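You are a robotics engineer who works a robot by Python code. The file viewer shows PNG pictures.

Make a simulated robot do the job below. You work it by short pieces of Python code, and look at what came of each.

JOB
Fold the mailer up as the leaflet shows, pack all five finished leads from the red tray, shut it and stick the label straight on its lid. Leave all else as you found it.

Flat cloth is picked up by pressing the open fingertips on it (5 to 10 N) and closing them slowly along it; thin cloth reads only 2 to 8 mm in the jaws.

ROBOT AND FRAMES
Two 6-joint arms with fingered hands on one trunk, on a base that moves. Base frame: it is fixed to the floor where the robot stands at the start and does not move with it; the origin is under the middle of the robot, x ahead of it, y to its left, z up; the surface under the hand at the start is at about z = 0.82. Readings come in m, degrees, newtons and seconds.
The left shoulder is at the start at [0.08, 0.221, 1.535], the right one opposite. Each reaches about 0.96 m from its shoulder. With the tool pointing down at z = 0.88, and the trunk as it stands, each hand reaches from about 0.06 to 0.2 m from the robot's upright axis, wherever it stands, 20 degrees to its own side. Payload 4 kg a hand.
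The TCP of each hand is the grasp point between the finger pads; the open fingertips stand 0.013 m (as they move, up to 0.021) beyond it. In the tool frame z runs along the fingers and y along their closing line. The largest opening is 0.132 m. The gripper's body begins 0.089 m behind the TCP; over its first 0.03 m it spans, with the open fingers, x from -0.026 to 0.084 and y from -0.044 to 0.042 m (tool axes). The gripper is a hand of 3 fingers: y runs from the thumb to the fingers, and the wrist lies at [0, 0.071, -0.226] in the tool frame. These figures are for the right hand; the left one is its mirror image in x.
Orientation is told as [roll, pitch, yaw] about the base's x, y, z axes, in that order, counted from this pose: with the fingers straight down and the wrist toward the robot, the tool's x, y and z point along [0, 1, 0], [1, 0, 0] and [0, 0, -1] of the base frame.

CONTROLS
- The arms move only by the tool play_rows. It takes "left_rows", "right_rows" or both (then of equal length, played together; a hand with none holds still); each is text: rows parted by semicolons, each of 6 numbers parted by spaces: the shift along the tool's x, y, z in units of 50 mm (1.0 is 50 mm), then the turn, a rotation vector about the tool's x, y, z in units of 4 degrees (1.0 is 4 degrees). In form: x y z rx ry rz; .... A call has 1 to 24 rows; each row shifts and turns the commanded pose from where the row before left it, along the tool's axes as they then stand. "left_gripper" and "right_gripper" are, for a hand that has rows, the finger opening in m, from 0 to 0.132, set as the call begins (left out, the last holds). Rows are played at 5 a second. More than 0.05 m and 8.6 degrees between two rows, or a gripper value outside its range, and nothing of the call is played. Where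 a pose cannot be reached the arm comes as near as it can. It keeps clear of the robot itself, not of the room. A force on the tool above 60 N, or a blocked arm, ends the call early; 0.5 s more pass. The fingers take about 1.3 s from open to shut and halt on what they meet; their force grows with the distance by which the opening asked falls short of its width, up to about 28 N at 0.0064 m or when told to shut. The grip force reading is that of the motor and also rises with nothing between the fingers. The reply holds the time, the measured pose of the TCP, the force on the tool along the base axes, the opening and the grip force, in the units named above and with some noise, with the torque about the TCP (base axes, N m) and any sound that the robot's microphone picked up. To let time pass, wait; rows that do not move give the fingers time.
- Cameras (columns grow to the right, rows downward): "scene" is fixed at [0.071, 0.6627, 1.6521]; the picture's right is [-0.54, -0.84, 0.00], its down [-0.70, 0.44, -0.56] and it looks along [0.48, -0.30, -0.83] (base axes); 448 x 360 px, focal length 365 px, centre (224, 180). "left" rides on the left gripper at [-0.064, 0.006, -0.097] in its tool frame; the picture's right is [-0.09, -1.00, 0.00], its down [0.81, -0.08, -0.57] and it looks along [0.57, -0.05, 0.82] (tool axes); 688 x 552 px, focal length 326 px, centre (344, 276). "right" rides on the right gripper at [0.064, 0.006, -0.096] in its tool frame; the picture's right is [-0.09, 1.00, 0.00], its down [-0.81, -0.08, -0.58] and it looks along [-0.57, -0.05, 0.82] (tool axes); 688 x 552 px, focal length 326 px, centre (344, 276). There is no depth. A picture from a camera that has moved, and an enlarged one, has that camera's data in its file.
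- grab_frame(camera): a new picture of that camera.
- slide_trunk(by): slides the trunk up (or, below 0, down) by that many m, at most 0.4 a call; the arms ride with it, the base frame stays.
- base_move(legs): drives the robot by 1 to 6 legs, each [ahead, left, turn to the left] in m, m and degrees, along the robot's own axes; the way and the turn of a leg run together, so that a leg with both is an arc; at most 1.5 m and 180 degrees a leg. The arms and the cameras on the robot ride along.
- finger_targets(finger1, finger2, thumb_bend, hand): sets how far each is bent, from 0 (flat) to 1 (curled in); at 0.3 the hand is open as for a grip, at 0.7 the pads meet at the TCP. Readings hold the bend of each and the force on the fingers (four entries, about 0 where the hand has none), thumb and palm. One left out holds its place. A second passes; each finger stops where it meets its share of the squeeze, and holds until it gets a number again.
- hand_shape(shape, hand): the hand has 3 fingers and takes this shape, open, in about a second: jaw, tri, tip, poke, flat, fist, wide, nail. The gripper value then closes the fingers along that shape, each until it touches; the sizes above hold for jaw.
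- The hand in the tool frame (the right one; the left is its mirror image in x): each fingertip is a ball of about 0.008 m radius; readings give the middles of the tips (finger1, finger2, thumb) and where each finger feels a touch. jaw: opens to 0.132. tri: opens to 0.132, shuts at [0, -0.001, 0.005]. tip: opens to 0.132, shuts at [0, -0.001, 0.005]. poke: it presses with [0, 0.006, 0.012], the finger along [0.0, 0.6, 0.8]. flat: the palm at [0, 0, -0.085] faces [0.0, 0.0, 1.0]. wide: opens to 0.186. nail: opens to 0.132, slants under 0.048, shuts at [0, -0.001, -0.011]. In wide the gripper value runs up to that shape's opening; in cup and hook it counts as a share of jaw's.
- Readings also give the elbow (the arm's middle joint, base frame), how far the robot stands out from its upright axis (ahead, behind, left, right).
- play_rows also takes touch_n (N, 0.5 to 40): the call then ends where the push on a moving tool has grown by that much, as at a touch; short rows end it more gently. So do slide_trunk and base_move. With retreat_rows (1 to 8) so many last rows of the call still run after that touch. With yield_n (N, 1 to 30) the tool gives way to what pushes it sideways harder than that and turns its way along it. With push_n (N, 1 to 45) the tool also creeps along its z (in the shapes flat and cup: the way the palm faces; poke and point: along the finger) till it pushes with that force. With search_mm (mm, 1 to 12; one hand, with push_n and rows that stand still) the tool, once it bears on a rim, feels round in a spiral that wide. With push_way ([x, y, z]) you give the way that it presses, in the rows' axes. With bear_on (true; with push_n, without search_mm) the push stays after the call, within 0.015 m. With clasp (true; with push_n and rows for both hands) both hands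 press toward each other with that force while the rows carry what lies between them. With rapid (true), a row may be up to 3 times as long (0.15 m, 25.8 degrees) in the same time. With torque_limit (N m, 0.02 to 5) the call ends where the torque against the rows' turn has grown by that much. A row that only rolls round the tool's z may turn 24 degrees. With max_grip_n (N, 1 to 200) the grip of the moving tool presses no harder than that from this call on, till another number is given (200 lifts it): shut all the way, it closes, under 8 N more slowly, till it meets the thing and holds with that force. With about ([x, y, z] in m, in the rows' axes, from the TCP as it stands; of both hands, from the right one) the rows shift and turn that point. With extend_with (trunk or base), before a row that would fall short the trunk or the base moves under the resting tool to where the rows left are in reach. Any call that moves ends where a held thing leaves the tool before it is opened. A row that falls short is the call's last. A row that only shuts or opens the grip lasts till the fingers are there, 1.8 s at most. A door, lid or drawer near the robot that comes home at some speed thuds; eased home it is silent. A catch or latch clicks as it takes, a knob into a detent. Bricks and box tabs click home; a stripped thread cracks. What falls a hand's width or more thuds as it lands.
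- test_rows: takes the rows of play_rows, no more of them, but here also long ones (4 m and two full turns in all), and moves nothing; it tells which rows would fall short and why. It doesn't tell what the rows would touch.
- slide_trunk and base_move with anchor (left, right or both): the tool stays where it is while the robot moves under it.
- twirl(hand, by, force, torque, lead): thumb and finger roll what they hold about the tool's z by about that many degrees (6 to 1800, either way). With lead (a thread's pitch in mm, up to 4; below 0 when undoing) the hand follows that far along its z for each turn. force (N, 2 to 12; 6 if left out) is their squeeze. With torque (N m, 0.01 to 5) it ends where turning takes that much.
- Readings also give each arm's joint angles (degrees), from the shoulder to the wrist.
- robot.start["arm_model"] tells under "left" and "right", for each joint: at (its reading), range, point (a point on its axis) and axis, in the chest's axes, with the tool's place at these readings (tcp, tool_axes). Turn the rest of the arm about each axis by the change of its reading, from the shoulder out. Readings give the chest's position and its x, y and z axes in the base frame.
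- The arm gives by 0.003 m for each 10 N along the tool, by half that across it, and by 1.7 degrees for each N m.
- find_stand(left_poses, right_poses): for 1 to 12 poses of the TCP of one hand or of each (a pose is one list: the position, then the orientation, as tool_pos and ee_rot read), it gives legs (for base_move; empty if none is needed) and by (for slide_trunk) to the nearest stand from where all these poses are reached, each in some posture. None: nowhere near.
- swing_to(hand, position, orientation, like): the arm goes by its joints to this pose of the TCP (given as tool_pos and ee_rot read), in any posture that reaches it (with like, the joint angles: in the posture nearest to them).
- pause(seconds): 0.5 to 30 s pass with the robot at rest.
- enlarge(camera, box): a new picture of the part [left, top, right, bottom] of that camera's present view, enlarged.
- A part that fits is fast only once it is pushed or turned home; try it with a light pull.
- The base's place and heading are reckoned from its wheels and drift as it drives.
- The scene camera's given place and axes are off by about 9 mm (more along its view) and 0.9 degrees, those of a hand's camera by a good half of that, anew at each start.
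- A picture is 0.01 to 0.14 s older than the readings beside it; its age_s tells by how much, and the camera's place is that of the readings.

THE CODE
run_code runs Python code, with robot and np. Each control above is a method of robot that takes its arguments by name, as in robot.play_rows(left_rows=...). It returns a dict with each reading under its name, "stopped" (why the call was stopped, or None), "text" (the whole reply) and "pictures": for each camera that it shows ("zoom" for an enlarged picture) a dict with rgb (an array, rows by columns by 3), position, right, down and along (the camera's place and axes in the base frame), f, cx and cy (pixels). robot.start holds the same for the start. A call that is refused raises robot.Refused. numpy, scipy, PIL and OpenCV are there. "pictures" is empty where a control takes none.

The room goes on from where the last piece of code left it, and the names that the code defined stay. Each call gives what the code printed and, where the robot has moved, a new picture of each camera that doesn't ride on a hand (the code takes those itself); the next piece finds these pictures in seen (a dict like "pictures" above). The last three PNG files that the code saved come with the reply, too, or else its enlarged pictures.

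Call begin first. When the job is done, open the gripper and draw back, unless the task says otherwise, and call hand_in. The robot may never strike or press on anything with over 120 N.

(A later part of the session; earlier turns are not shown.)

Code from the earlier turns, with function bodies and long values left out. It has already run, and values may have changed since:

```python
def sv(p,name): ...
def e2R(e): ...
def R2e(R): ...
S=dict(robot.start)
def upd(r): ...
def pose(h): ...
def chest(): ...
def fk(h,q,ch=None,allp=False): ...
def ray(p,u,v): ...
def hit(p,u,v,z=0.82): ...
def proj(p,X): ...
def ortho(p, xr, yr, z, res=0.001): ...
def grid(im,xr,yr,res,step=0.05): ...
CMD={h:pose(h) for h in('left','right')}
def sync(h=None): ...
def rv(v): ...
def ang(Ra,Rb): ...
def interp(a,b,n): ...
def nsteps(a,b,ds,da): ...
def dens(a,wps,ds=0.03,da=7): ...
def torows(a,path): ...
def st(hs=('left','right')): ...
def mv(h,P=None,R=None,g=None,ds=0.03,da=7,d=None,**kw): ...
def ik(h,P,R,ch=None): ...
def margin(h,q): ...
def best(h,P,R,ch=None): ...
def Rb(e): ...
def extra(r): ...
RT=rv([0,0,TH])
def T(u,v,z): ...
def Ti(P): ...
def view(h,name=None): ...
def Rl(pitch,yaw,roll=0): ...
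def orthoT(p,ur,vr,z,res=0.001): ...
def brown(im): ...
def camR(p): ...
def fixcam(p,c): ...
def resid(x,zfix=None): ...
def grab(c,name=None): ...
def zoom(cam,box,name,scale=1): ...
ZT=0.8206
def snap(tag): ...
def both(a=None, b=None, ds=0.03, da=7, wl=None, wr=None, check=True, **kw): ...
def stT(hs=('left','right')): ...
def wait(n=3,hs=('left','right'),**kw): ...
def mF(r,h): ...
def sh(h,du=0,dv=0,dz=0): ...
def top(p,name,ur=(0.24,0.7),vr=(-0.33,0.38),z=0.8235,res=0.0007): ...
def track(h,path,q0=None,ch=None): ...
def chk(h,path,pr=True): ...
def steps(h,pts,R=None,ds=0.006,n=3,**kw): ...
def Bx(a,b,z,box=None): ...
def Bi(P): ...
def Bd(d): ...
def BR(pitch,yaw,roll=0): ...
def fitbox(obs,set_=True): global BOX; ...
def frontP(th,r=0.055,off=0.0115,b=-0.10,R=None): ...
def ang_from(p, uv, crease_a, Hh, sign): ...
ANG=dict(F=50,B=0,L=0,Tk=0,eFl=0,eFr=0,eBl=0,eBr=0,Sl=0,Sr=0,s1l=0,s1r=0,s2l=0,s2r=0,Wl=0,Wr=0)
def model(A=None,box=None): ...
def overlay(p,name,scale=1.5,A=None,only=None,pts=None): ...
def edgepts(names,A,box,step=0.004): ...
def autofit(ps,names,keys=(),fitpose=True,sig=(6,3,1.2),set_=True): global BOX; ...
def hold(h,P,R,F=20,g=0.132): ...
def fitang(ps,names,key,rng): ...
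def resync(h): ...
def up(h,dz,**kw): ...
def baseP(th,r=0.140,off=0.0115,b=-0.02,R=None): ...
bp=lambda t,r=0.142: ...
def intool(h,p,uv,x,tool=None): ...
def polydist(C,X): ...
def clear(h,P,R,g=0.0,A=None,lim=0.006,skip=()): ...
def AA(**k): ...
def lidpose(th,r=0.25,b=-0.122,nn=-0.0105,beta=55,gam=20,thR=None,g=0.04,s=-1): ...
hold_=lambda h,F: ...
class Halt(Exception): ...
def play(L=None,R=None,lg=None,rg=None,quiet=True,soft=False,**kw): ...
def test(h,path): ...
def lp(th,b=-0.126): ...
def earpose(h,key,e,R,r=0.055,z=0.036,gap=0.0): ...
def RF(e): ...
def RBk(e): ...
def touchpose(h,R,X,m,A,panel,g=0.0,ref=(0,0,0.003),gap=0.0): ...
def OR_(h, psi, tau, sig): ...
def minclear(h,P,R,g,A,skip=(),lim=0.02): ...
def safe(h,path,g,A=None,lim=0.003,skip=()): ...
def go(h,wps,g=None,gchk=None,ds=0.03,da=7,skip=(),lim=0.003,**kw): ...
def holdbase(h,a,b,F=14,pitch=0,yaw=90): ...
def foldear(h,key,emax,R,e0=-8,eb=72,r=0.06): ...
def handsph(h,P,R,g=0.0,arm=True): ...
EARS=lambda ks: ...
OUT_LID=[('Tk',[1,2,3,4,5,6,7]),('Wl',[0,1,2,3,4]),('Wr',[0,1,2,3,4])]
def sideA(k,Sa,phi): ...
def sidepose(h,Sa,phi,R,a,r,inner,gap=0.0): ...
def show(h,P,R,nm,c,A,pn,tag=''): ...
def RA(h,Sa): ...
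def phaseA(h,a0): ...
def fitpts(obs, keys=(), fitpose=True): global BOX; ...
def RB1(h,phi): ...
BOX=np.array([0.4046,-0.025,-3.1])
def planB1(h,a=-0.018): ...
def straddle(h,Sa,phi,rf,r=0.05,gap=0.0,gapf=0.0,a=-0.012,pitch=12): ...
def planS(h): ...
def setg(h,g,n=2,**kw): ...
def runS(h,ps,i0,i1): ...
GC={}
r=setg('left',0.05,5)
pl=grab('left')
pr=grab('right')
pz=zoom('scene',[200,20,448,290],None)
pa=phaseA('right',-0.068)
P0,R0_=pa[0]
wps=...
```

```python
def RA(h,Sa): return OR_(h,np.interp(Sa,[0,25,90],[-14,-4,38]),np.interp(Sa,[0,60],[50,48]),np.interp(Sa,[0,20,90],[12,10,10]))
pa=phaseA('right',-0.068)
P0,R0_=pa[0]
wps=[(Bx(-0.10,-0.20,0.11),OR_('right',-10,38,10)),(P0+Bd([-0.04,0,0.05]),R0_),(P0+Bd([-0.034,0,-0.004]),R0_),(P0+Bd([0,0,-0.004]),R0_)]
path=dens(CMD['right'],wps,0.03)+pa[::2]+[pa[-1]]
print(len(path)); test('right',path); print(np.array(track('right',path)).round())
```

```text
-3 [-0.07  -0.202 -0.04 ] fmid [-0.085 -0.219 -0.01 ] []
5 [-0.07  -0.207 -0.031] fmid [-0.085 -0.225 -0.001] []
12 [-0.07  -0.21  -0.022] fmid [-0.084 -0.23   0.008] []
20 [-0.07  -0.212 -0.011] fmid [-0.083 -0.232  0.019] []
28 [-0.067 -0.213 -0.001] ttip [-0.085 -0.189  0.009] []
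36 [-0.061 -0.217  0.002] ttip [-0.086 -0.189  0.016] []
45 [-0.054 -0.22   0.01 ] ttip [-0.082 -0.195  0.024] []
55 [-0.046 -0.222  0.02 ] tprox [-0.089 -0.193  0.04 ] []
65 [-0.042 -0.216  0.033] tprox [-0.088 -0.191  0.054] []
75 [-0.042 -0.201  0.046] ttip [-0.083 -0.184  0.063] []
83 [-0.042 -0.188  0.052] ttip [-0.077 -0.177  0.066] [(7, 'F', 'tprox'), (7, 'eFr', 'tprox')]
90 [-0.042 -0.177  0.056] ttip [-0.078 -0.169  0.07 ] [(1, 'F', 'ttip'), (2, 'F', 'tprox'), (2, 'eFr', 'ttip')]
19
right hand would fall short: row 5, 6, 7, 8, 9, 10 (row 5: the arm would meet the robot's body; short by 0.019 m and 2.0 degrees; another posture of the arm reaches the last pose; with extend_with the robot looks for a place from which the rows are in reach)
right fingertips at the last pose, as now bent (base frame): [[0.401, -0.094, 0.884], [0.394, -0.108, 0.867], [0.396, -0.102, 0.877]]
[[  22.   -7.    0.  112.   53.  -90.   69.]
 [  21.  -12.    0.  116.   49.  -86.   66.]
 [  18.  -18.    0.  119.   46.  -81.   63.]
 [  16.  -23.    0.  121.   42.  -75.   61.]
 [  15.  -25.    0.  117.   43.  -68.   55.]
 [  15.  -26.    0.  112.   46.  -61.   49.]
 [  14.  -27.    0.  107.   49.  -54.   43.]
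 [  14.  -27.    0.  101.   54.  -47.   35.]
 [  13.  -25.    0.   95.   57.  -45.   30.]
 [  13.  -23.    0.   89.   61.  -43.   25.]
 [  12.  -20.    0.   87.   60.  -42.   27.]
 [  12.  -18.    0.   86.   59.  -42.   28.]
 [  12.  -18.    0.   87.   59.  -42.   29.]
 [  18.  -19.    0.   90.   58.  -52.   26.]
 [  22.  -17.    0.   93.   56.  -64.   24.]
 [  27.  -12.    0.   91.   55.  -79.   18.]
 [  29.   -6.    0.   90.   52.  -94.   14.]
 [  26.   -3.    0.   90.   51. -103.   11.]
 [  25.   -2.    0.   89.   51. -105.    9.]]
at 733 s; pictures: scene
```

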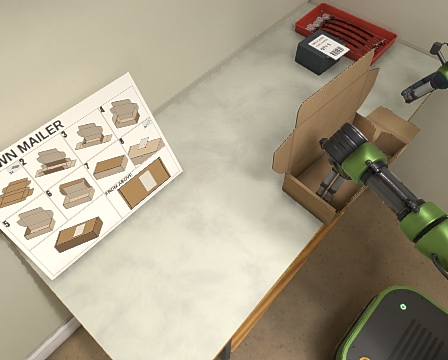

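```python
up('left',0.006)
r=upd(robot.slide_trunk(by=0.06,anchor='both')); extra(r); resync('left'); resync('right')
mv('left',Bx(-0.024,0.048,0.02),BR(0,90),ds=0.004); hold_('left',25)
def RA(h,Sa): return OR_(h,np.interp(Sa,[0,25,90],[-8,0,36]),np.interp(Sa,[0,60],[50,50]),np.interp(Sa,[0,20,90],[8,8,10]))
pa=phaseA('right',-0.070)
P0,R0_=pa[0]
wps=[(Bx(-0.10,-0.20,0.11),OR_('right',-5,32,8)),(P0+Bd([-0.036,0,0.05]),OR_('right',-8,42,8)),(P0+Bd([-0.028,0,-0.004]),OR_('right',-8,46,8)),(P0+Bd([0,0,-0.004]),R0_)]
path=dens(CMD['right'],wps,0.03)+pa[::2]+[pa[-1]]
print(len(path)); test('right',path); print(np.array(track('right',path)).round()[:,[0,1,3,5]].T)
```

```text
STOPPED stopped in row 6 (left hand): the force on the tool changed by as much as was asked; the commanded pose now lies on the row's line, as far along as the tool got False
  left T [0.3853 0.0233 0.8328] F [-3.4  2.5 23.5] gap 0.1319 gf 0.1 q [-19, 19, 0, 56, 42, -69, 92]
-3 [-0.072 -0.202 -0.037] fmid [-0.086 -0.222 -0.008] []
5 [-0.072 -0.207 -0.029] fmid [-0.086 -0.228  0.   ] []
12 [-0.072 -0.21  -0.02 ] fmid [-0.085 -0.231  0.009] []
20 [-0.072 -0.211 -0.008] fmid [-0.079 -0.23   0.016] []
28 [-0.069 -0.211  0.003] ttip [-0.082 -0.193  0.01 ] []
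36 [-0.062 -0.215  0.006] ttip [-0.083 -0.193  0.016] []
45 [-0.055 -0.218  0.012] ttip [-0.083 -0.194  0.026] []
55 [-0.046 -0.219  0.022] ttip [-0.084 -0.195  0.038] []
65 [-0.042 -0.214  0.034] tprox [-0.089 -0.19   0.054] []
75 [-0.042 -0.201  0.046] ttip [-0.084 -0.184  0.063] []
83 [-0.042 -0.189  0.052] ttip [-0.077 -0.177  0.065] [(7, 'F', 'tprox'), (7, 'eFr', 'tprox')]
90 [-0.042 -0.178  0.055] ttip [-0.078 -0.169  0.069] [(1, 'F', 'tprox'), (1, 'F', 'ttip'), (1, 'eFr', 'ttip')]
18
every row is in reach
right fingertips at the last pose, as now bent (base frame): [[0.401, -0.096, 0.884], [0.393, -0.11, 0.866], [0.396, -0.104, 0.876]]
[[ 22.  21.  19.  17.  18.  18.  18.  18.  18.  18.  16.  16.  21.  24.  28.  29.  27.  25.]
 [ -7. -11. -15. -19. -20. -21. -21. -21. -18. -16. -12. -13. -13. -13.  -8.  -3.  -2.  -1.]
 [102. 105. 108. 110. 106. 101.  96.  90.  83.  74.  69.  70.  74.  79.  76.  75.  77.  76.]
 [-86. -84. -81. -78. -72. -66. -61. -56. -52. -48. -45. -46. -54. -63. -75. -87. -94. -97.]]
at 751 s; pictures: scene
```

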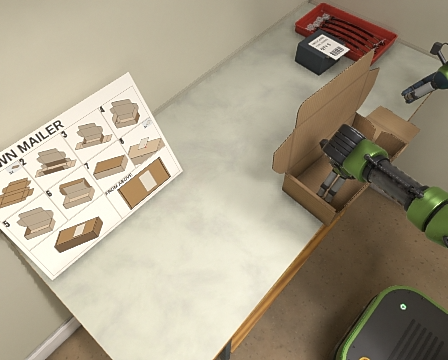

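```python
go('right',wps,gchk=0.0,ds=0.02,lim=0.001); wait(2,('right',))
for i,p in enumerate(pa):
    r=mv('right',*p,ds=0.007,da=4,touch_n=10)
    if r['stopped']: break
    if i in(3,6,9,11): r=wait(2,('right',)); print(mF(r,'right'))
pz=zoom('scene',[300,60,448,200],None); overlay(pz,'b.png',2,A=AA(Sr=90))
mv('right',d=Bd([-0.005,-0.07,0.01]),ds=0.008)
ANG['Sr']=56
go('right',[(Bx(-0.04,-0.28,0.17),BR(30,-90,10))],gchk=0.0); wait(6,('right',),rg=0.132)
pl=grab('left'); pr=grab('right'); pz=zoom('scene',[200,20,448,290],None)
autofit([pz,pr],OUT_LID+[('F',[2]),('Sl',[0,1,2,3])],keys=('B','F')); overlay(pr,'a.png',1.5); overlay(pl,'c.png',1)
```

```text
[-0.31 -0.4  -1.3 ]
[-2.7   0.42 -3.06]
[ 0.11 -1.62  0.01]
[-0.34 -1.   -0.67]
Traceback (most recent call last):
  File "code82", line 10, in <module>
    go('right',[(Bx(-0.04,-0.28,0.17),BR(30,-90,10))],gchk=0.0); wait(6,('right',),rg=0.132)
    ~~^^^^^^^^^^^^^^^^^^^^^^^^^^^^^^^^^^^^^^^^^^^^^^^^^^^^^^^^^
  File "code57", line 6, in go
    path=dens(CMD[h],wps,ds,da); safe(h,path,gchk if gchk is not None else (g if g is not None else S[h+'_finger_gap']),skip=skip,lim=lim)
                                 ~~~~^^^^^^^^^^^^^^^^^^^^^^^^^^^^^^^^^^^^^^^^^^^^^^^^^^^^^^^^^^^^^^^^^^^^^^^^^^^^^^^^^^^^^^^^^^^^^^^^^^^^^
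  File "code57", line 4, in safe
    if m<2 or bad: raise Halt('unsafe %s margin %.1f %s'%(h,m,bad[:5]))
                   ^^^^^^^^^^^^^^^^^^^^^^^^^^^^^^^^^^^^^^^^^^^^^^^^^^^^
Halt: unsafe right margin 9.5 [(1, [(-1, 's2r', 'ttip')]), (2, [(-8, 's2r', 'ttip')]), (3, [(-2, 's2r', 'ttip')])]
at 786 s; pictures: scene, b.png
```

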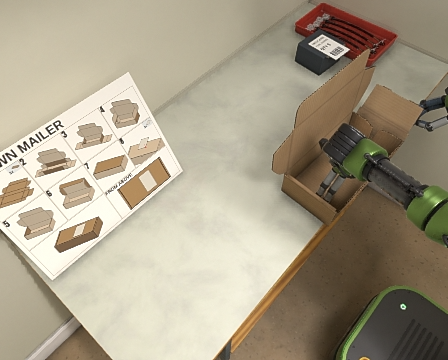

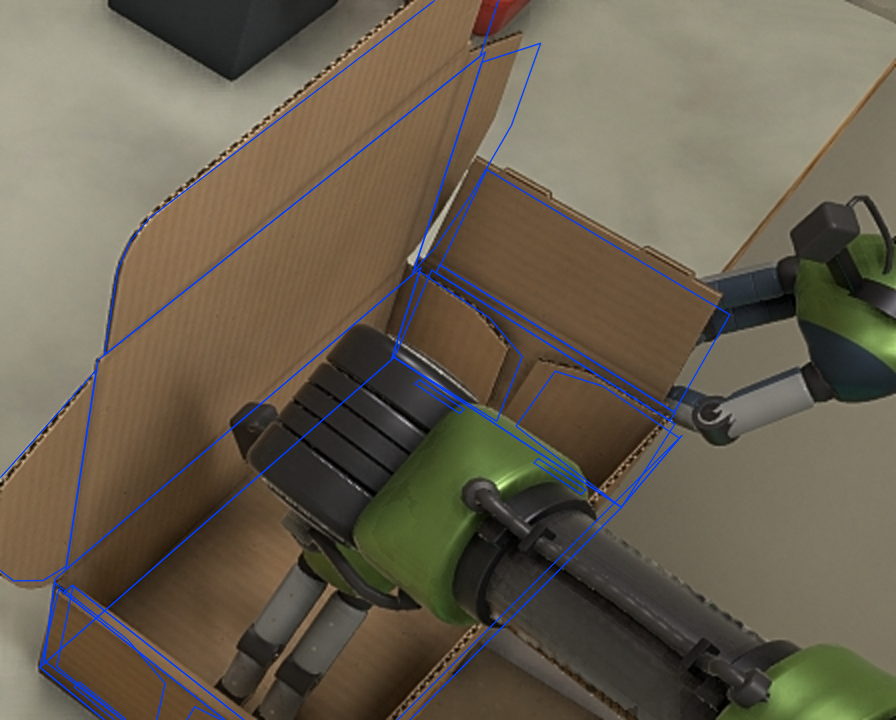

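```python
BOX=np.array([0.408,-0.025,-1.0])
go('right',[(Bx(-0.06,-0.31,0.09),OR_('right',25,45,5)),(Bx(-0.04,-0.29,0.17),BR(30,-90,10))],gchk=0.0); wait(6,('right',),rg=0.132)
pl=grab('left'); pr=grab('right'); pz=zoom('scene',[200,20,448,290],None)
autofit([pz,pr],OUT_LID+[('F',[2]),('Sl',[0,1,2,3])],keys=('B','F')); overlay(pr,'a.png',1.5); overlay(pl,'c.png',1); overlay(pz,'b.png',2)
```

```text
fit [ 0.408  -0.0263 -0.9695] {'B': np.float64(85.5), 'F': np.float64(88.8)} 11.83
at 792 s; pictures: scene, a.png, c.png, b.png
```

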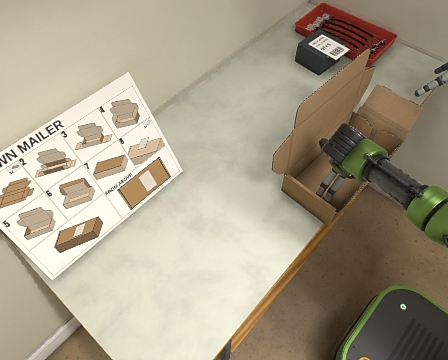

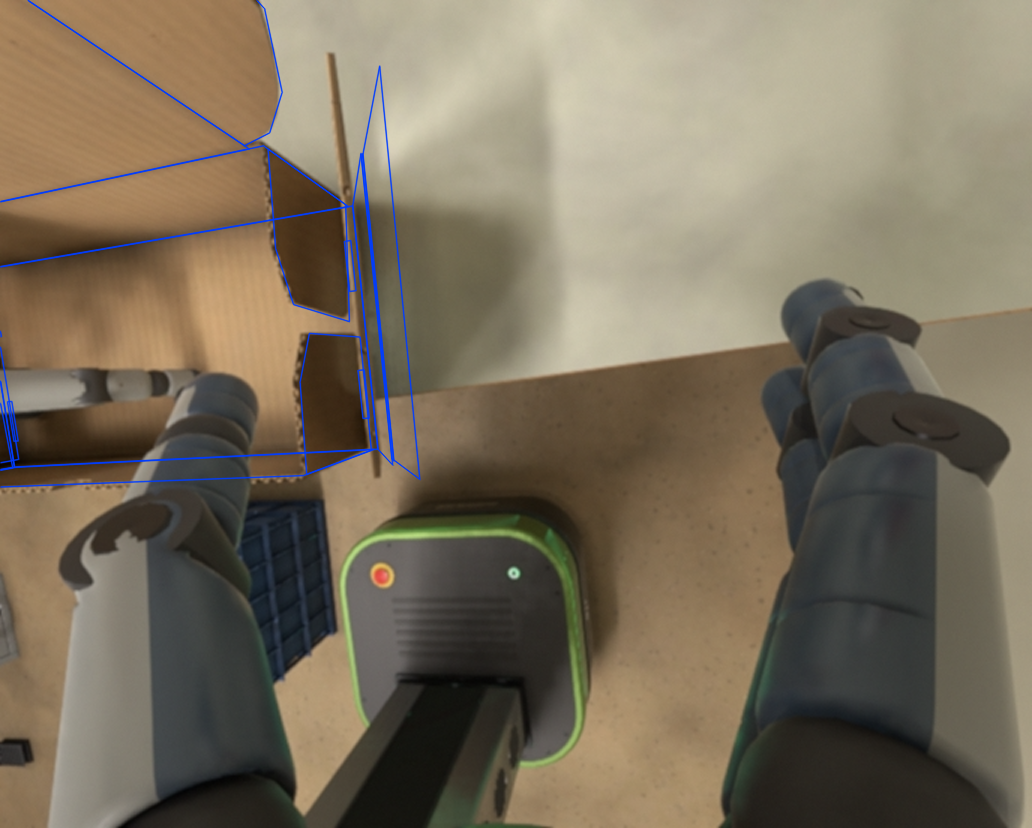

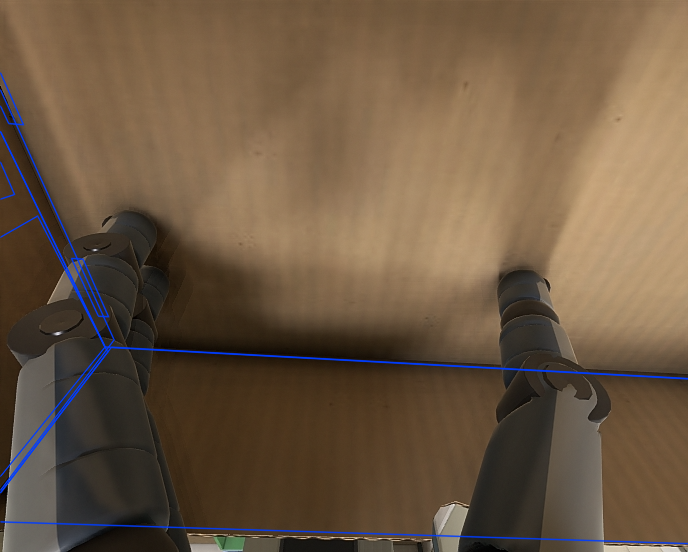

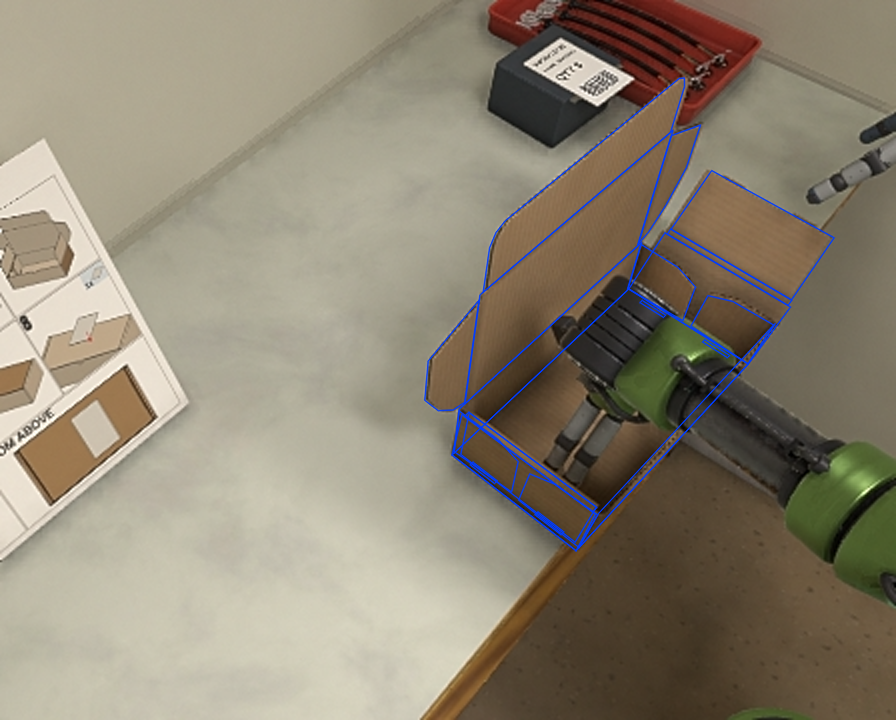

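```python
ANG['Sr']=64; ANG['F']=86.5; BOX[1]=-0.0258
up('left',0.006)
r=upd(robot.slide_trunk(by=-0.08,anchor='both')); extra(r); resync('left'); resync('right')
mv('left',Bx(-0.024,0.05,0.02),BR(0,90),ds=0.004); hold_('left',25)
wait(7,('right',),rg=0.0)
pb=planB1('right')
pb[1]=sidepose('right',67,0,RB1('right',0),-0.018,0.052,True)[:2]
go('right',[(pb[0][0]+Bd([-0.02,-0.03,0.02]),pb[0][1]),pb[0]],gchk=0.0)
for i,p in enumerate(pb[1:]):
    r=mv('right',*p,ds=0.007,da=4,touch_n=10)
    if r['stopped']: break
    if i in(3,5,7,9,10,11): r=wait(2,('right',)); print(i,mF(r,'right'))
pr=grab('right'); overlay(pr,'b.png',1,A=sideA('r',90,126))
mv('right',d=Bd([-0.003,0.0,0.03]),ds=0.006); mv('right',d=Bd([-0.01,-0.03,0.07]),ds=0.01)
ANG.update(Sr=68,s1r=41,s2r=41)
go('right',[(Bx(-0.03,-0.16,0.18),BR(25,-95))],gchk=0.0); wait(6,('right',),rg=0.132)
pr=grab('right'); overlay(pr,'a.png',1.5)
ps_=planS('right')
```

```text
STOPPED stopped in row 5 (left hand): the force on the tool changed by as much as was asked; the commanded pose now lies on the row's line, as far along as the tool got False
  left T [0.3868 0.0265 0.8344] F [-3.4  2.  23.9] gap 0.1319 gf 0.1 q [-18, 15, 0, 75, 38, -79, 103]
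Traceback (most recent call last):
  File "code84", line 9, in <module>
    go('right',[(pb[0][0]+Bd([-0.02,-0.03,0.02]),pb[0][1]),pb[0]],gchk=0.0)
    ~~^^^^^^^^^^^^^^^^^^^^^^^^^^^^^^^^^^^^^^^^^^^^^^^^^^^^^^^^^^^^^^^^^^^^^
  File "code57", line 6, in go
    path=dens(CMD[h],wps,ds,da); safe(h,path,gchk if gchk is not None else (g if g is not None else S[h+'_finger_gap']),skip=skip,lim=lim)
                                 ~~~~^^^^^^^^^^^^^^^^^^^^^^^^^^^^^^^^^^^^^^^^^^^^^^^^^^^^^^^^^^^^^^^^^^^^^^^^^^^^^^^^^^^^^^^^^^^^^^^^^^^^^
  File "code57", line 4, in safe
    if m<2 or bad: raise Halt('unsafe %s margin %.1f %s'%(h,m,bad[:5]))
                   ^^^^^^^^^^^^^^^^^^^^^^^^^^^^^^^^^^^^^^^^^^^^^^^^^^^^
Halt: unsafe right margin -1.0 []
at 808 s; pictures: scene
```

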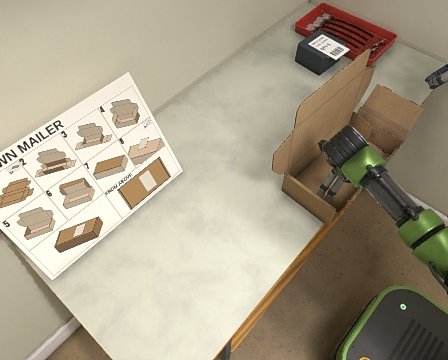

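```python
def RB1(h,phi): return OR_(h,np.interp(phi,[0,125],[48,45]),np.interp(phi,[30,125],[38,14]),np.interp(phi,[30,125],[-70,-58]))
pb=planB1('right')
pb[1]=sidepose('right',67,0,RB1('right',0),-0.018,0.052,True)[:2]
wps=[(Bx(-0.04,-0.28,0.16),OR_('right',25,35,-40)),(pb[0][0]+Bd([-0.02,-0.03,0.02]),pb[0][1]),pb[0]]
print(np.array(track('right',dens(CMD['right'],wps)+pb)).round()[:,[0,1,3,5,6]].T)
ps_=[straddle('right',*x) for x in((68,82,0.058),(78,82,.056),(89,82,.054))]; print([best('right',p[0],p[1]) for p in ps_])
```

```text
[[  36.   36.   37.   38.   39.   40.   38.   36.   36.   33.   31.   28.   23.   21.   18.   15.   12.    9.    7.    6.    5.]
 [   2.    1.   -0.    2.    4.    6.    5.    5.    5.    3.    2.    0.   -2.   -3.   -3.   -2.   -2.   -1.    1.    2.    3.]
 [ 109.  109.  108.  103.   97.   91.   90.   88.   88.   92.   95.   99.  102.  103.  104.  104.  103.  102.   99.   97.   95.]
 [-104. -102.  -99. -100. -101. -101.  -99.  -96.  -96.  -94.  -93.  -89.  -85.  -83.  -82.  -81.  -81.  -81.  -81.  -82.  -83.]
 [  73.   75.   77.   79.   80.   82.   81.   80.   80.   82.   84.   87.   89.   90.   92.   94.   95.   96.   97.   97.   97.]]
[(array([  27.7104,   15.446 ,    0.    ,   61.6308,   88.6797, -107.1696,   70.1183]), np.float64(7.8303796420646705)), (array([  24.4185,   11.7146,    0.    ,   72.2483,   82.4343, -102.9372,   73.864 ]), np.float64(12.062779992935589)), (array([ 19.9564,   8.7444,   0.    ,  81.1291,  74.2748, -98.6468,  77.3336]), np.float64(16.353156843962466))]
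at 808 s; pictures: none, as the robot has not moved
```

```python
go('right',wps,gchk=0.0)
for i,p in enumerate(pb[1:]):
    r=mv('right',*p,ds=0.007,da=4,touch_n=10)
    if r['stopped']: break
    if i in(3,5,7,9,10,11): r=wait(2,('right',)); print(i,mF(r,'right'))
pr=grab('right'); overlay(pr,'b.png',1,A=sideA('r',90,126))
mv('right',d=Bd([-0.003,0.0,0.03]),ds=0.006); mv('right',d=Bd([-0.01,-0.03,0.07]),ds=0.01)
ANG.update(Sr=68,s1r=41,s2r=41)
go('right',[(Bx(-0.03,-0.16,0.18),BR(27,-100))],gchk=0.0); wait(6,('right',),rg=0.132)
pr=grab('right'); overlay(pr,'a.png',1.5)
ps_=planS('right')
```

```text
3 [ 0.33 -0.93  0.6 ]
5 [-0.08 -2.1   0.48]
7 [ 0.19 -1.33  1.56]
9 [ 0.57 -0.6   1.31]
10 [0.41 0.37 1.32]
11 [-0.68  0.76  2.75]
68 82 [-0.013 -0.176  0.085] 0.0661 [  29.   17.    0.   57.   91. -109.   69.] []
78 82 [-0.013 -0.157  0.086] 0.0598 [  26.   13.    0.   67.   87. -105.   72.] [(-2, 'Sr', 'ftip')]
89 82 [-0.013 -0.141  0.082] 0.0596 [  21.    9.    0.   79.   77. -100.   77.] [(-2, 'Sr', 'ftip')]
89.5 97 [-0.013 -0.137  0.071] 0.0556 [ 17.   7.   0.  86.  66. -96.  79.] []
89.5 108 [-0.013 -0.136  0.065] 0.0526 [ 14.   6.   0.  88.  60. -94.  80.] []
89.5 119 [-0.013 -0.137  0.058] 0.049 [ 12.   6.   0.  90.  55. -93.  81.] []
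89.5 130 [-0.013 -0.138  0.052] 0.0442 [ 10.   6.   0.  91.  50. -91.  82.] []
89.5 140 [-0.013 -0.14   0.046] 0.0391 [  8.   5.   0.  91.  46. -90.  83.] []
89.5 149 [-0.013 -0.143  0.041] 0.0336 [  7.   5.   0.  91.  44. -90.  83.] []
89.5 157 [-0.013 -0.145  0.037] 0.028 [  7.   5.   0.  91.  42. -89.  83.] []
89.5 164 [-0.013 -0.148  0.034] 0.0227 [  7.   5.   0.  91.  41. -89.  82.] []
89.5 171 [-0.013 -0.151  0.032] 0.0171 [  6.   5.   0.  91.  40. -89.  82.] []
89.5 180 [-0.013 -0.154  0.03 ] 0.0095 [  5.   5.   0.  91.  36. -88.  83.] []
at 846 s; pictures: scene, b.png, a.png
```

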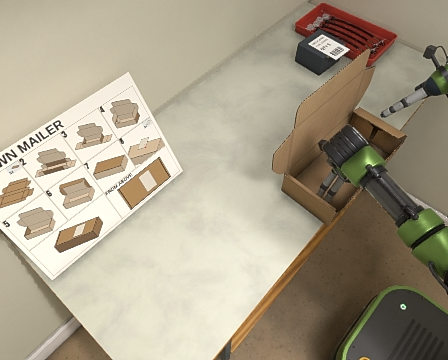

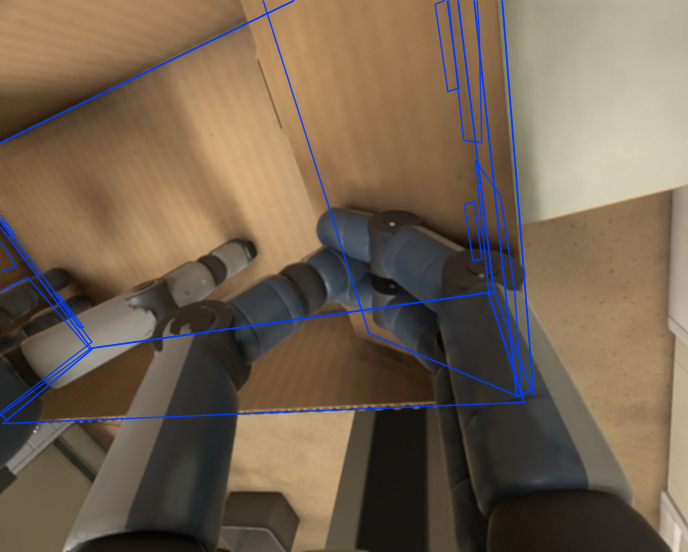

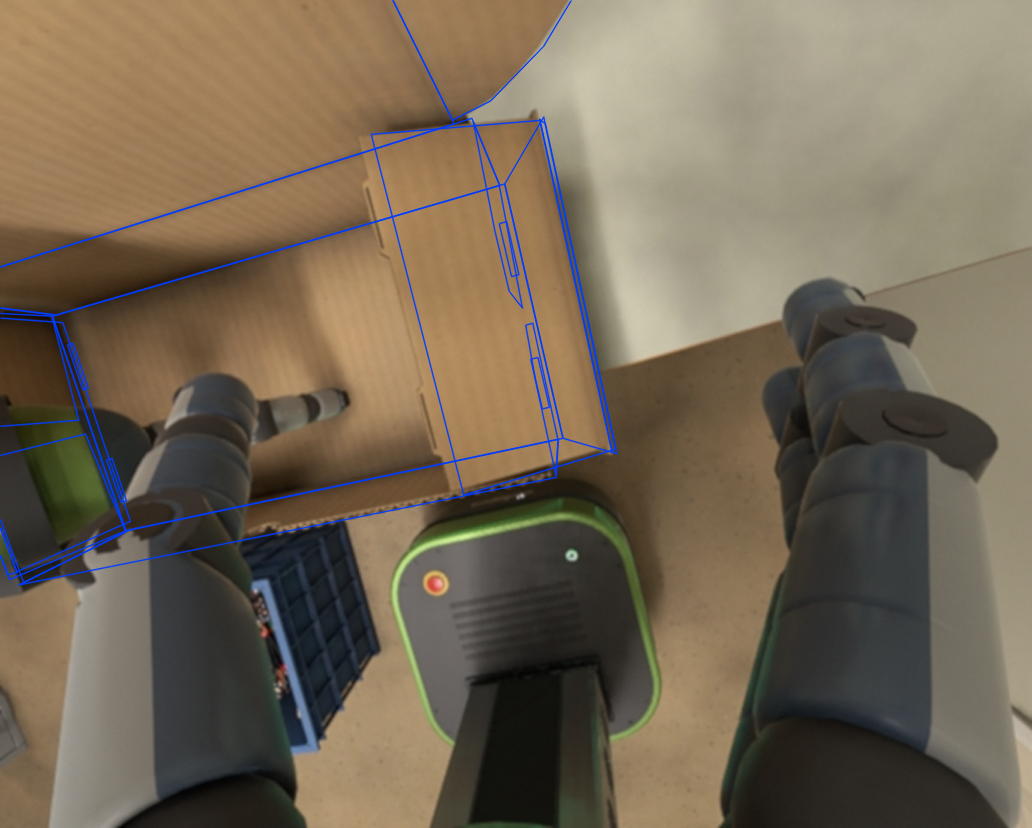

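```python
BOX[1]+=0.001
ps_=[(P+Bd([0,0.001,0]),R,g,Sa,phi) for P,R,g,Sa,phi in ps_]
P,R,g,_,_=ps_[0]
go('right',[(P+Bd([-0.005,-0.005,0.05]),R)],g=0.075,gchk=0.10); wait(3,('right',)); go('right',[(P,R)],gchk=0.075,ds=0.01,lim=0.001); GC['right']=0.075
runS('right',ps_,0,10)
Rv=BR(0,-90)
mv('right',Bx(-0.014,-0.1452,0.0197),Rv,ds=0.003,da=2,touch_n=6); r=wait(2,('right',)); print(mF(r,'right'),Bi(pose('right')[0]),S['right_finger_gap'],S['right_finger forces'])
pr=grab('right'); overlay(pr,'a.png',1.2,A=sideA('r',90,165),only=('S','F','B'))
```

```text
68 82 g 0.0661 0.0659 F [-0.07  0.03  0.28] [0.0, 0.0, 0.0, 0.0, 0.0, 0.1]
78 82 g 0.0598 0.0603 F [-0.58 -0.82 -0.33] [0.0, 0.6, 0.1, 0.0, 0.0, 0.1]
89 82 g 0.0598 0.06 F [ 0.19 -1.92  1.06] [0.0, 2.1, 0.0, 0.0, 0.2, 0.0]
89.5 97 g 0.0556 0.0494 F [ 0.   -2.89  0.11] [0.4, 1.8, 0.0, 0.0, 0.4, 0.1]
89.5 108 g 0.0556 0.0479 F [-0.43 -2.76  2.41] [0.8, 1.8, 0.1, 0.1, 1.0, 0.0]
89.5 119 g 0.049 0.049 F [-0.29 -0.37  1.86] [0.0, 0.1, 0.1, 0.0, 0.9, 0.0]
89.5 130 g 0.0442 0.0409 F [-0.23 -0.6   1.21] [1.0, 0.8, 0.0, 0.1, 1.7, 0.0]
89.5 140 g 0.0391 0.0368 F [ 0.35 -0.54  1.61] [1.8, 1.8, 0.0, 0.0, 2.1, 0.0]
89.5 149 g 0.0336 0.0311 F [ 0.68 -0.47  1.27] [2.4, 2.3, 0.0, 0.0, 2.2, 0.0]
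  STOPPED stopped in row 2 (right hand): the held thing left the tool; the commanded pose is now the measured one False
89.5 157 g 0.028 0.0304 F [-0.38  1.08  2.21] [1.6, 1.6, 0.0, 0.2, 2.4, 0.0]
[ 1.12 -1.16  2.03] [-0.0135 -0.1453  0.0201] 0.0273 [1.0, 1.0, 0.0, 0.1, 1.3, 0.1]
at 878 s; pictures: scene, a.png
```

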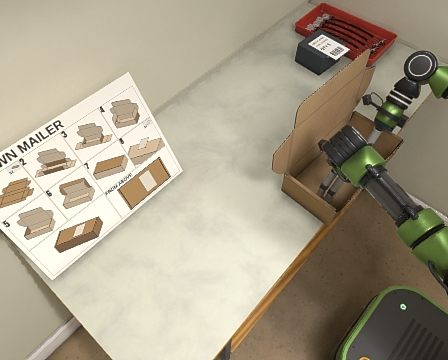

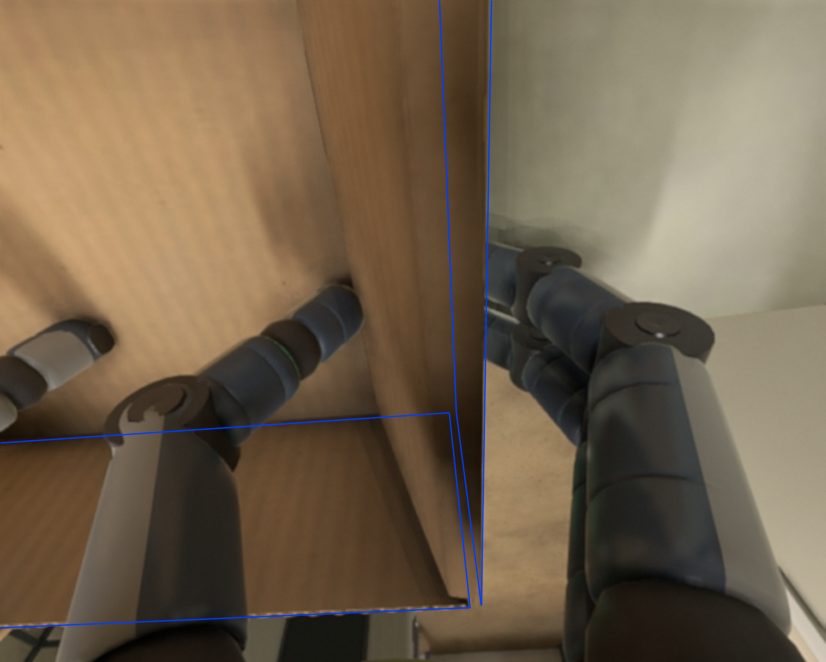

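```python
mv('right',d=Bd([0,-0.003,0]),ds=0.003)
for g in(0.021,0.014,0.0):
    r=setg('right',g,5); print(g,S['right_finger_gap'],S['right_finger forces'],mF(r,'right'))
    if g==0.021: mv('right',d=Bd([0,-0.003,0]),ds=0.003)
pr=grab('right'); overlay(pr,'a.png',1.2,A=sideA('r',90,180),only=('S','F','B'))
```

```text
STOPPED stopped in row 5 (right hand): the held thing left the tool; the commanded pose is now the measured one False
0.021 0.0208 [0.4, 0.4, 0.1, 0.1, 0.0, 0.1] [ 0.71 -1.84  0.83]
  STOPPED stopped in row 5 (right hand): the held thing left the tool; the commanded pose is now the measured one False
  ## heard: click, click, click, click
0.014 0.0132 [0.4, 0.3, 0.0, 0.0, 0.0, 0.0] [-0.02 -2.04 -0.01]
0.0 0.0059 [13.8, 14.2, 0.0, 0.0, 24.9, 0.1] [ 0.12 -2.23 -0.02]
at 886 s; pictures: scene, a.png
```

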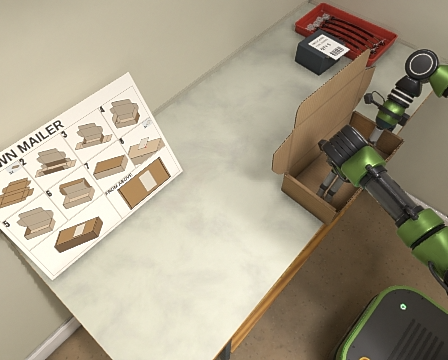

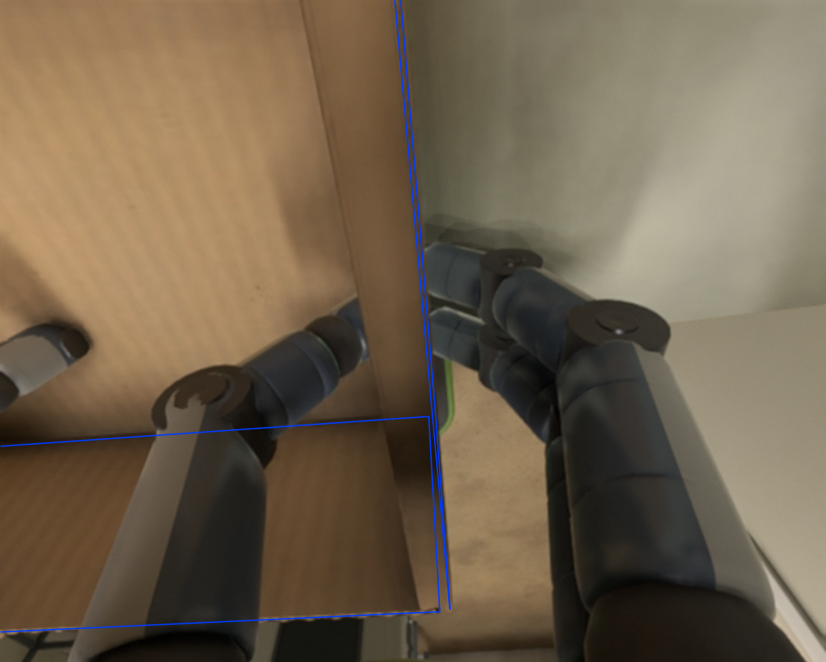

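```python
r=setg('right',0.05,5); resync('right')
ANG.update(Sr=90,s1r=90,s2r=90,eFr=90,eBr=90)
up('right',0.10); up('left',0.10)
both((Bx(-0.035,0.115,0.15),BR(25,90,0)),(Bx(-0.035,-0.115,0.15),BR(25,-90,0)),lg=0.132,rg=0.132); wait(5)
pl=grab('left','a.png'); pr=grab('right','b.png'); pz=zoom('scene',[250,40,448,240],'c.png',2)
```

```text
at 897 s; pictures: scene, a.png, b.png, c.png
```

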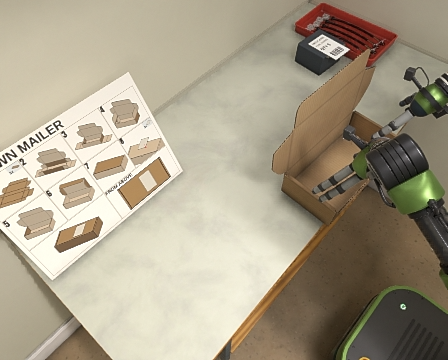

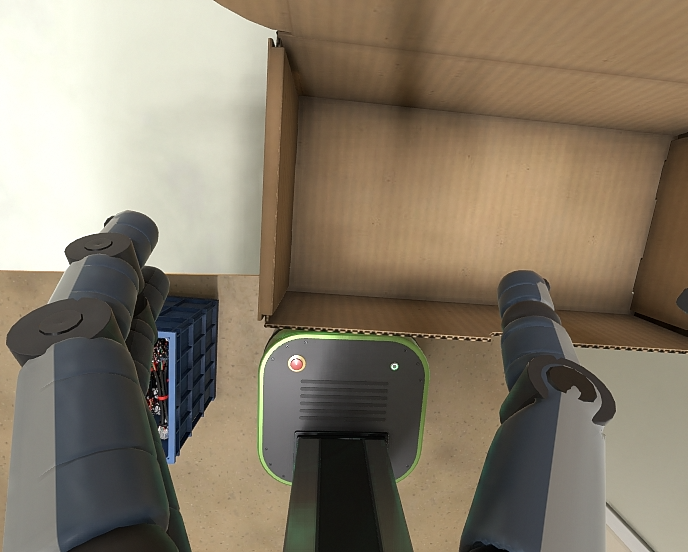

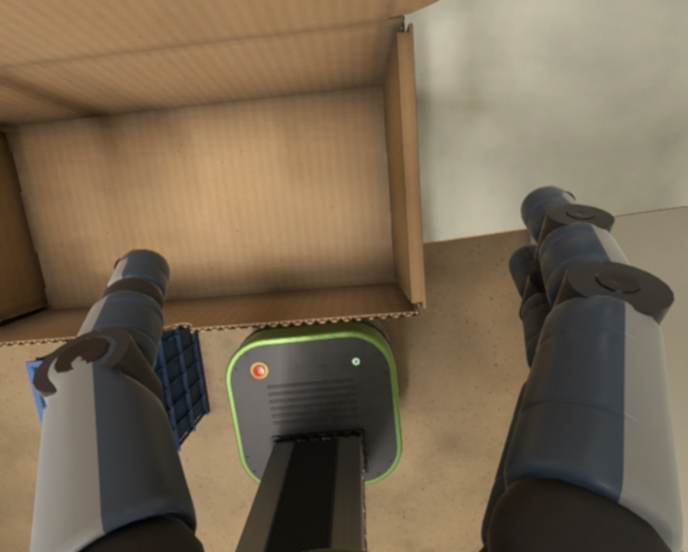

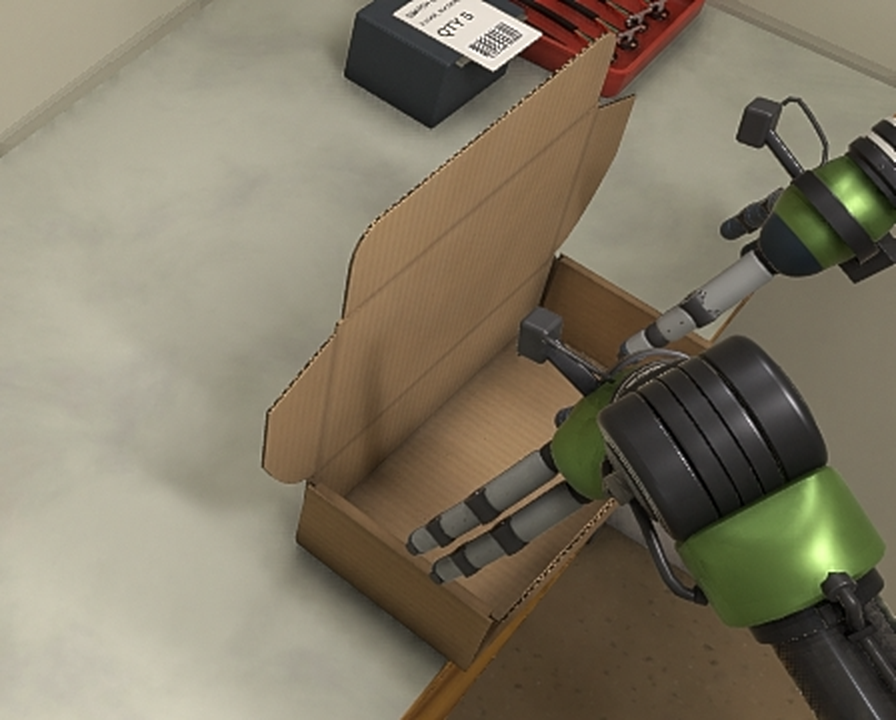

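```python
def tri(obs):
    A=np.zeros((3,3)); b=np.zeros(3)
    for p,uv in obs:
        o,d=ray(p,*uv); M=np.eye(3)-np.outer(d,d); A+=M; b+=M@o
    return np.linalg.solve(A,b)
def hitB(p,uv,z): return Bi(hit(p,*uv,ZT+z)).round(4)
print('left top outer',hitB(pl,(268,40),0.0755),hitB(pl,(258,317),0.0755),'inner',hitB(pl,(284,47),0.0755),hitB(pl,(272,313),0.0755),'floor',hitB(pl,(299,96),0.003),hitB(pl,(288,290),0.003))
print('right top outer',hitB(pr,(413,27),0.0755),hitB(pr,(426,305),0.0755),'inner',hitB(pr,(397,33),0.0755),hitB(pr,(411,303),0.0755),'floor',hitB(pr,(383,87),0.003),hitB(pr,(394,283),0.003))
print('front top',hitB(pl,(266,324),0.073),hitB(pr,(416,313),0.073),'back top',hitB(pl,(280,33),0.0745),hitB(pr,(403,16),0.0745))
autofit([pz,pr,pl],OUT_LID+[('F',[2])],keys=('B','F'),fitpose=False)
go('right',[(Bx(-0.04,-0.25,0.15),BR(25,-90,0))])
Rw=rv([0,0,-3.3])@Rl(45,90)
print(RT.T@Rw@np.array([[-.012,.074,.0045],[0,-.075,.004]]).T)
go('left',[(Bx(-0.125,0.02,0.13),Rw),(Bx(-0.125,0.0,0.032),Rw)],gchk=0.132)
mv('left',T(0.478-0.078-0.016,-0.027,ZT+0.03),rv([0,0,2])@Rw,ds=0.006,touch_n=6); stT(['left'])
mv('left',d=T(-0.03,0,0.02)); mv('left',T(0.37,0.08,0.99),Rl(28,90)); wait(3)
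BOX=np.array([0.478,-0.026,2.0]); pl=grab('left'); pr=grab('right'); pz=zoom('scene',[220,20,448,240],None)
BOXE=OUT_LID+[('F',[2]),('Sl',[0,1,2,3]),('Sr',[2])]
autofit([pz,pr,pl],BOXE); overlay(pz,'a.png',2,only=('S','F','B','W','T')); overlay(pl,'b.png',1.2,only=('S','F','B','W','T'))
```

```text
left top outer [0.0782 0.1576 0.0755] [-0.0757  0.1579  0.0755] inner [0.0757 0.149  0.0755] [-0.0726  0.1494  0.0755] floor [0.0757 0.1479 0.003 ] [-0.0746  0.1488  0.003 ]
right top outer [ 0.0776 -0.1576  0.0755] [-0.0731 -0.1577  0.0755] inner [ 0.0757 -0.1491  0.0755] [-0.0712 -0.1488  0.0755] floor [ 0.0762 -0.1479  0.003 ] [-0.073 -0.147  0.003]
front top [-0.0808  0.1533  0.073 ] [-0.0784 -0.1519  0.073 ] back top [0.0826 0.1516 0.0745] [ 0.0838 -0.1529  0.0745]
fit [ 0.408  -0.0248 -0.9695] {'B': np.float64(85.4), 'F': np.float64(86.9)} 8.27
[[ 0.0159 -0.0015]
 [ 0.0732 -0.075 ]
 [ 0.0053 -0.0028]]
  left T [ 0.3831 -0.027   0.848 ] F [-0.4  0.1  1. ] gap 0.1314 gf 0.1 q [-34, -4, 0, 90, 28, -33, 88]
fit [ 0.4763 -0.0295 -5.1319] {} 16.38
at 909 s; pictures: scene, a.png, b.png
```

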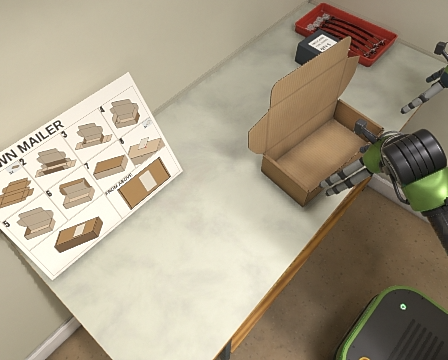

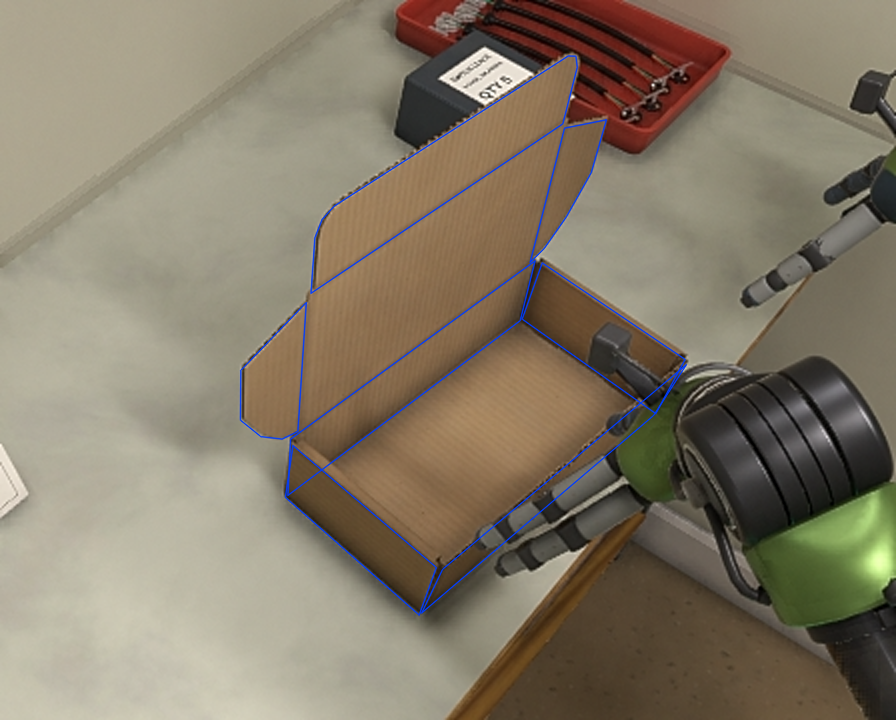

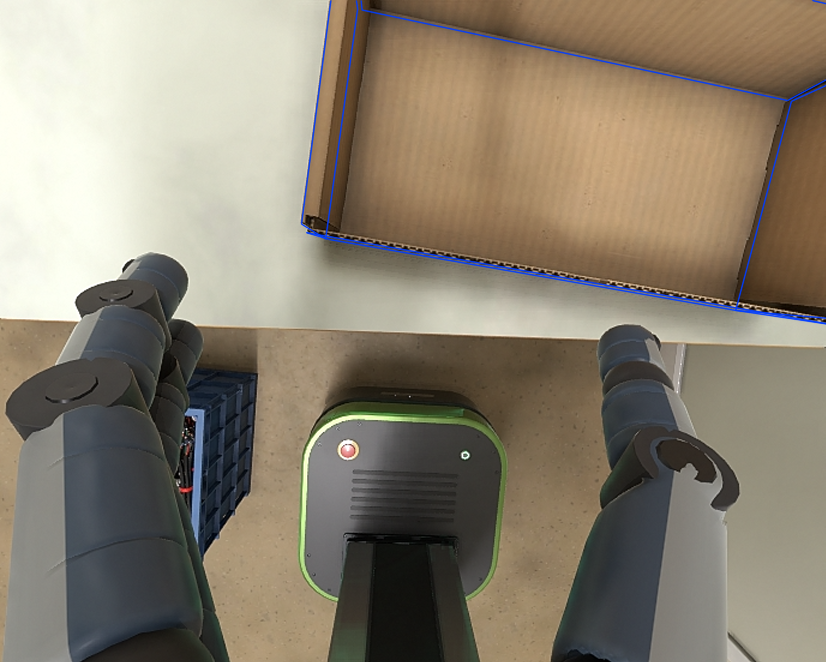

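```python
go('right',[(T(0.40,-0.36,1.08),Rl(38,-90))],gchk=0.132); wait(3,('right',))
pr=grab('right','a.png')
top(pr,'b.png',ur=(0.1,1.0),vr=(-0.85,0.0),z=ZT,res=0.001)
print(S['robot x, y, heading'],Ti([*S['robot x, y, heading'][:2],0]),S['stands out'],S['chest position'])
```

```text
[-0.1483, -0.0158, 15.5] [-0.1473  0.0231  0.    ] [0.567, 0.29, 0.309, 0.519] [-0.1456, -0.0161, 1.445]
at 912 s; pictures: scene, a.png, b.png
```

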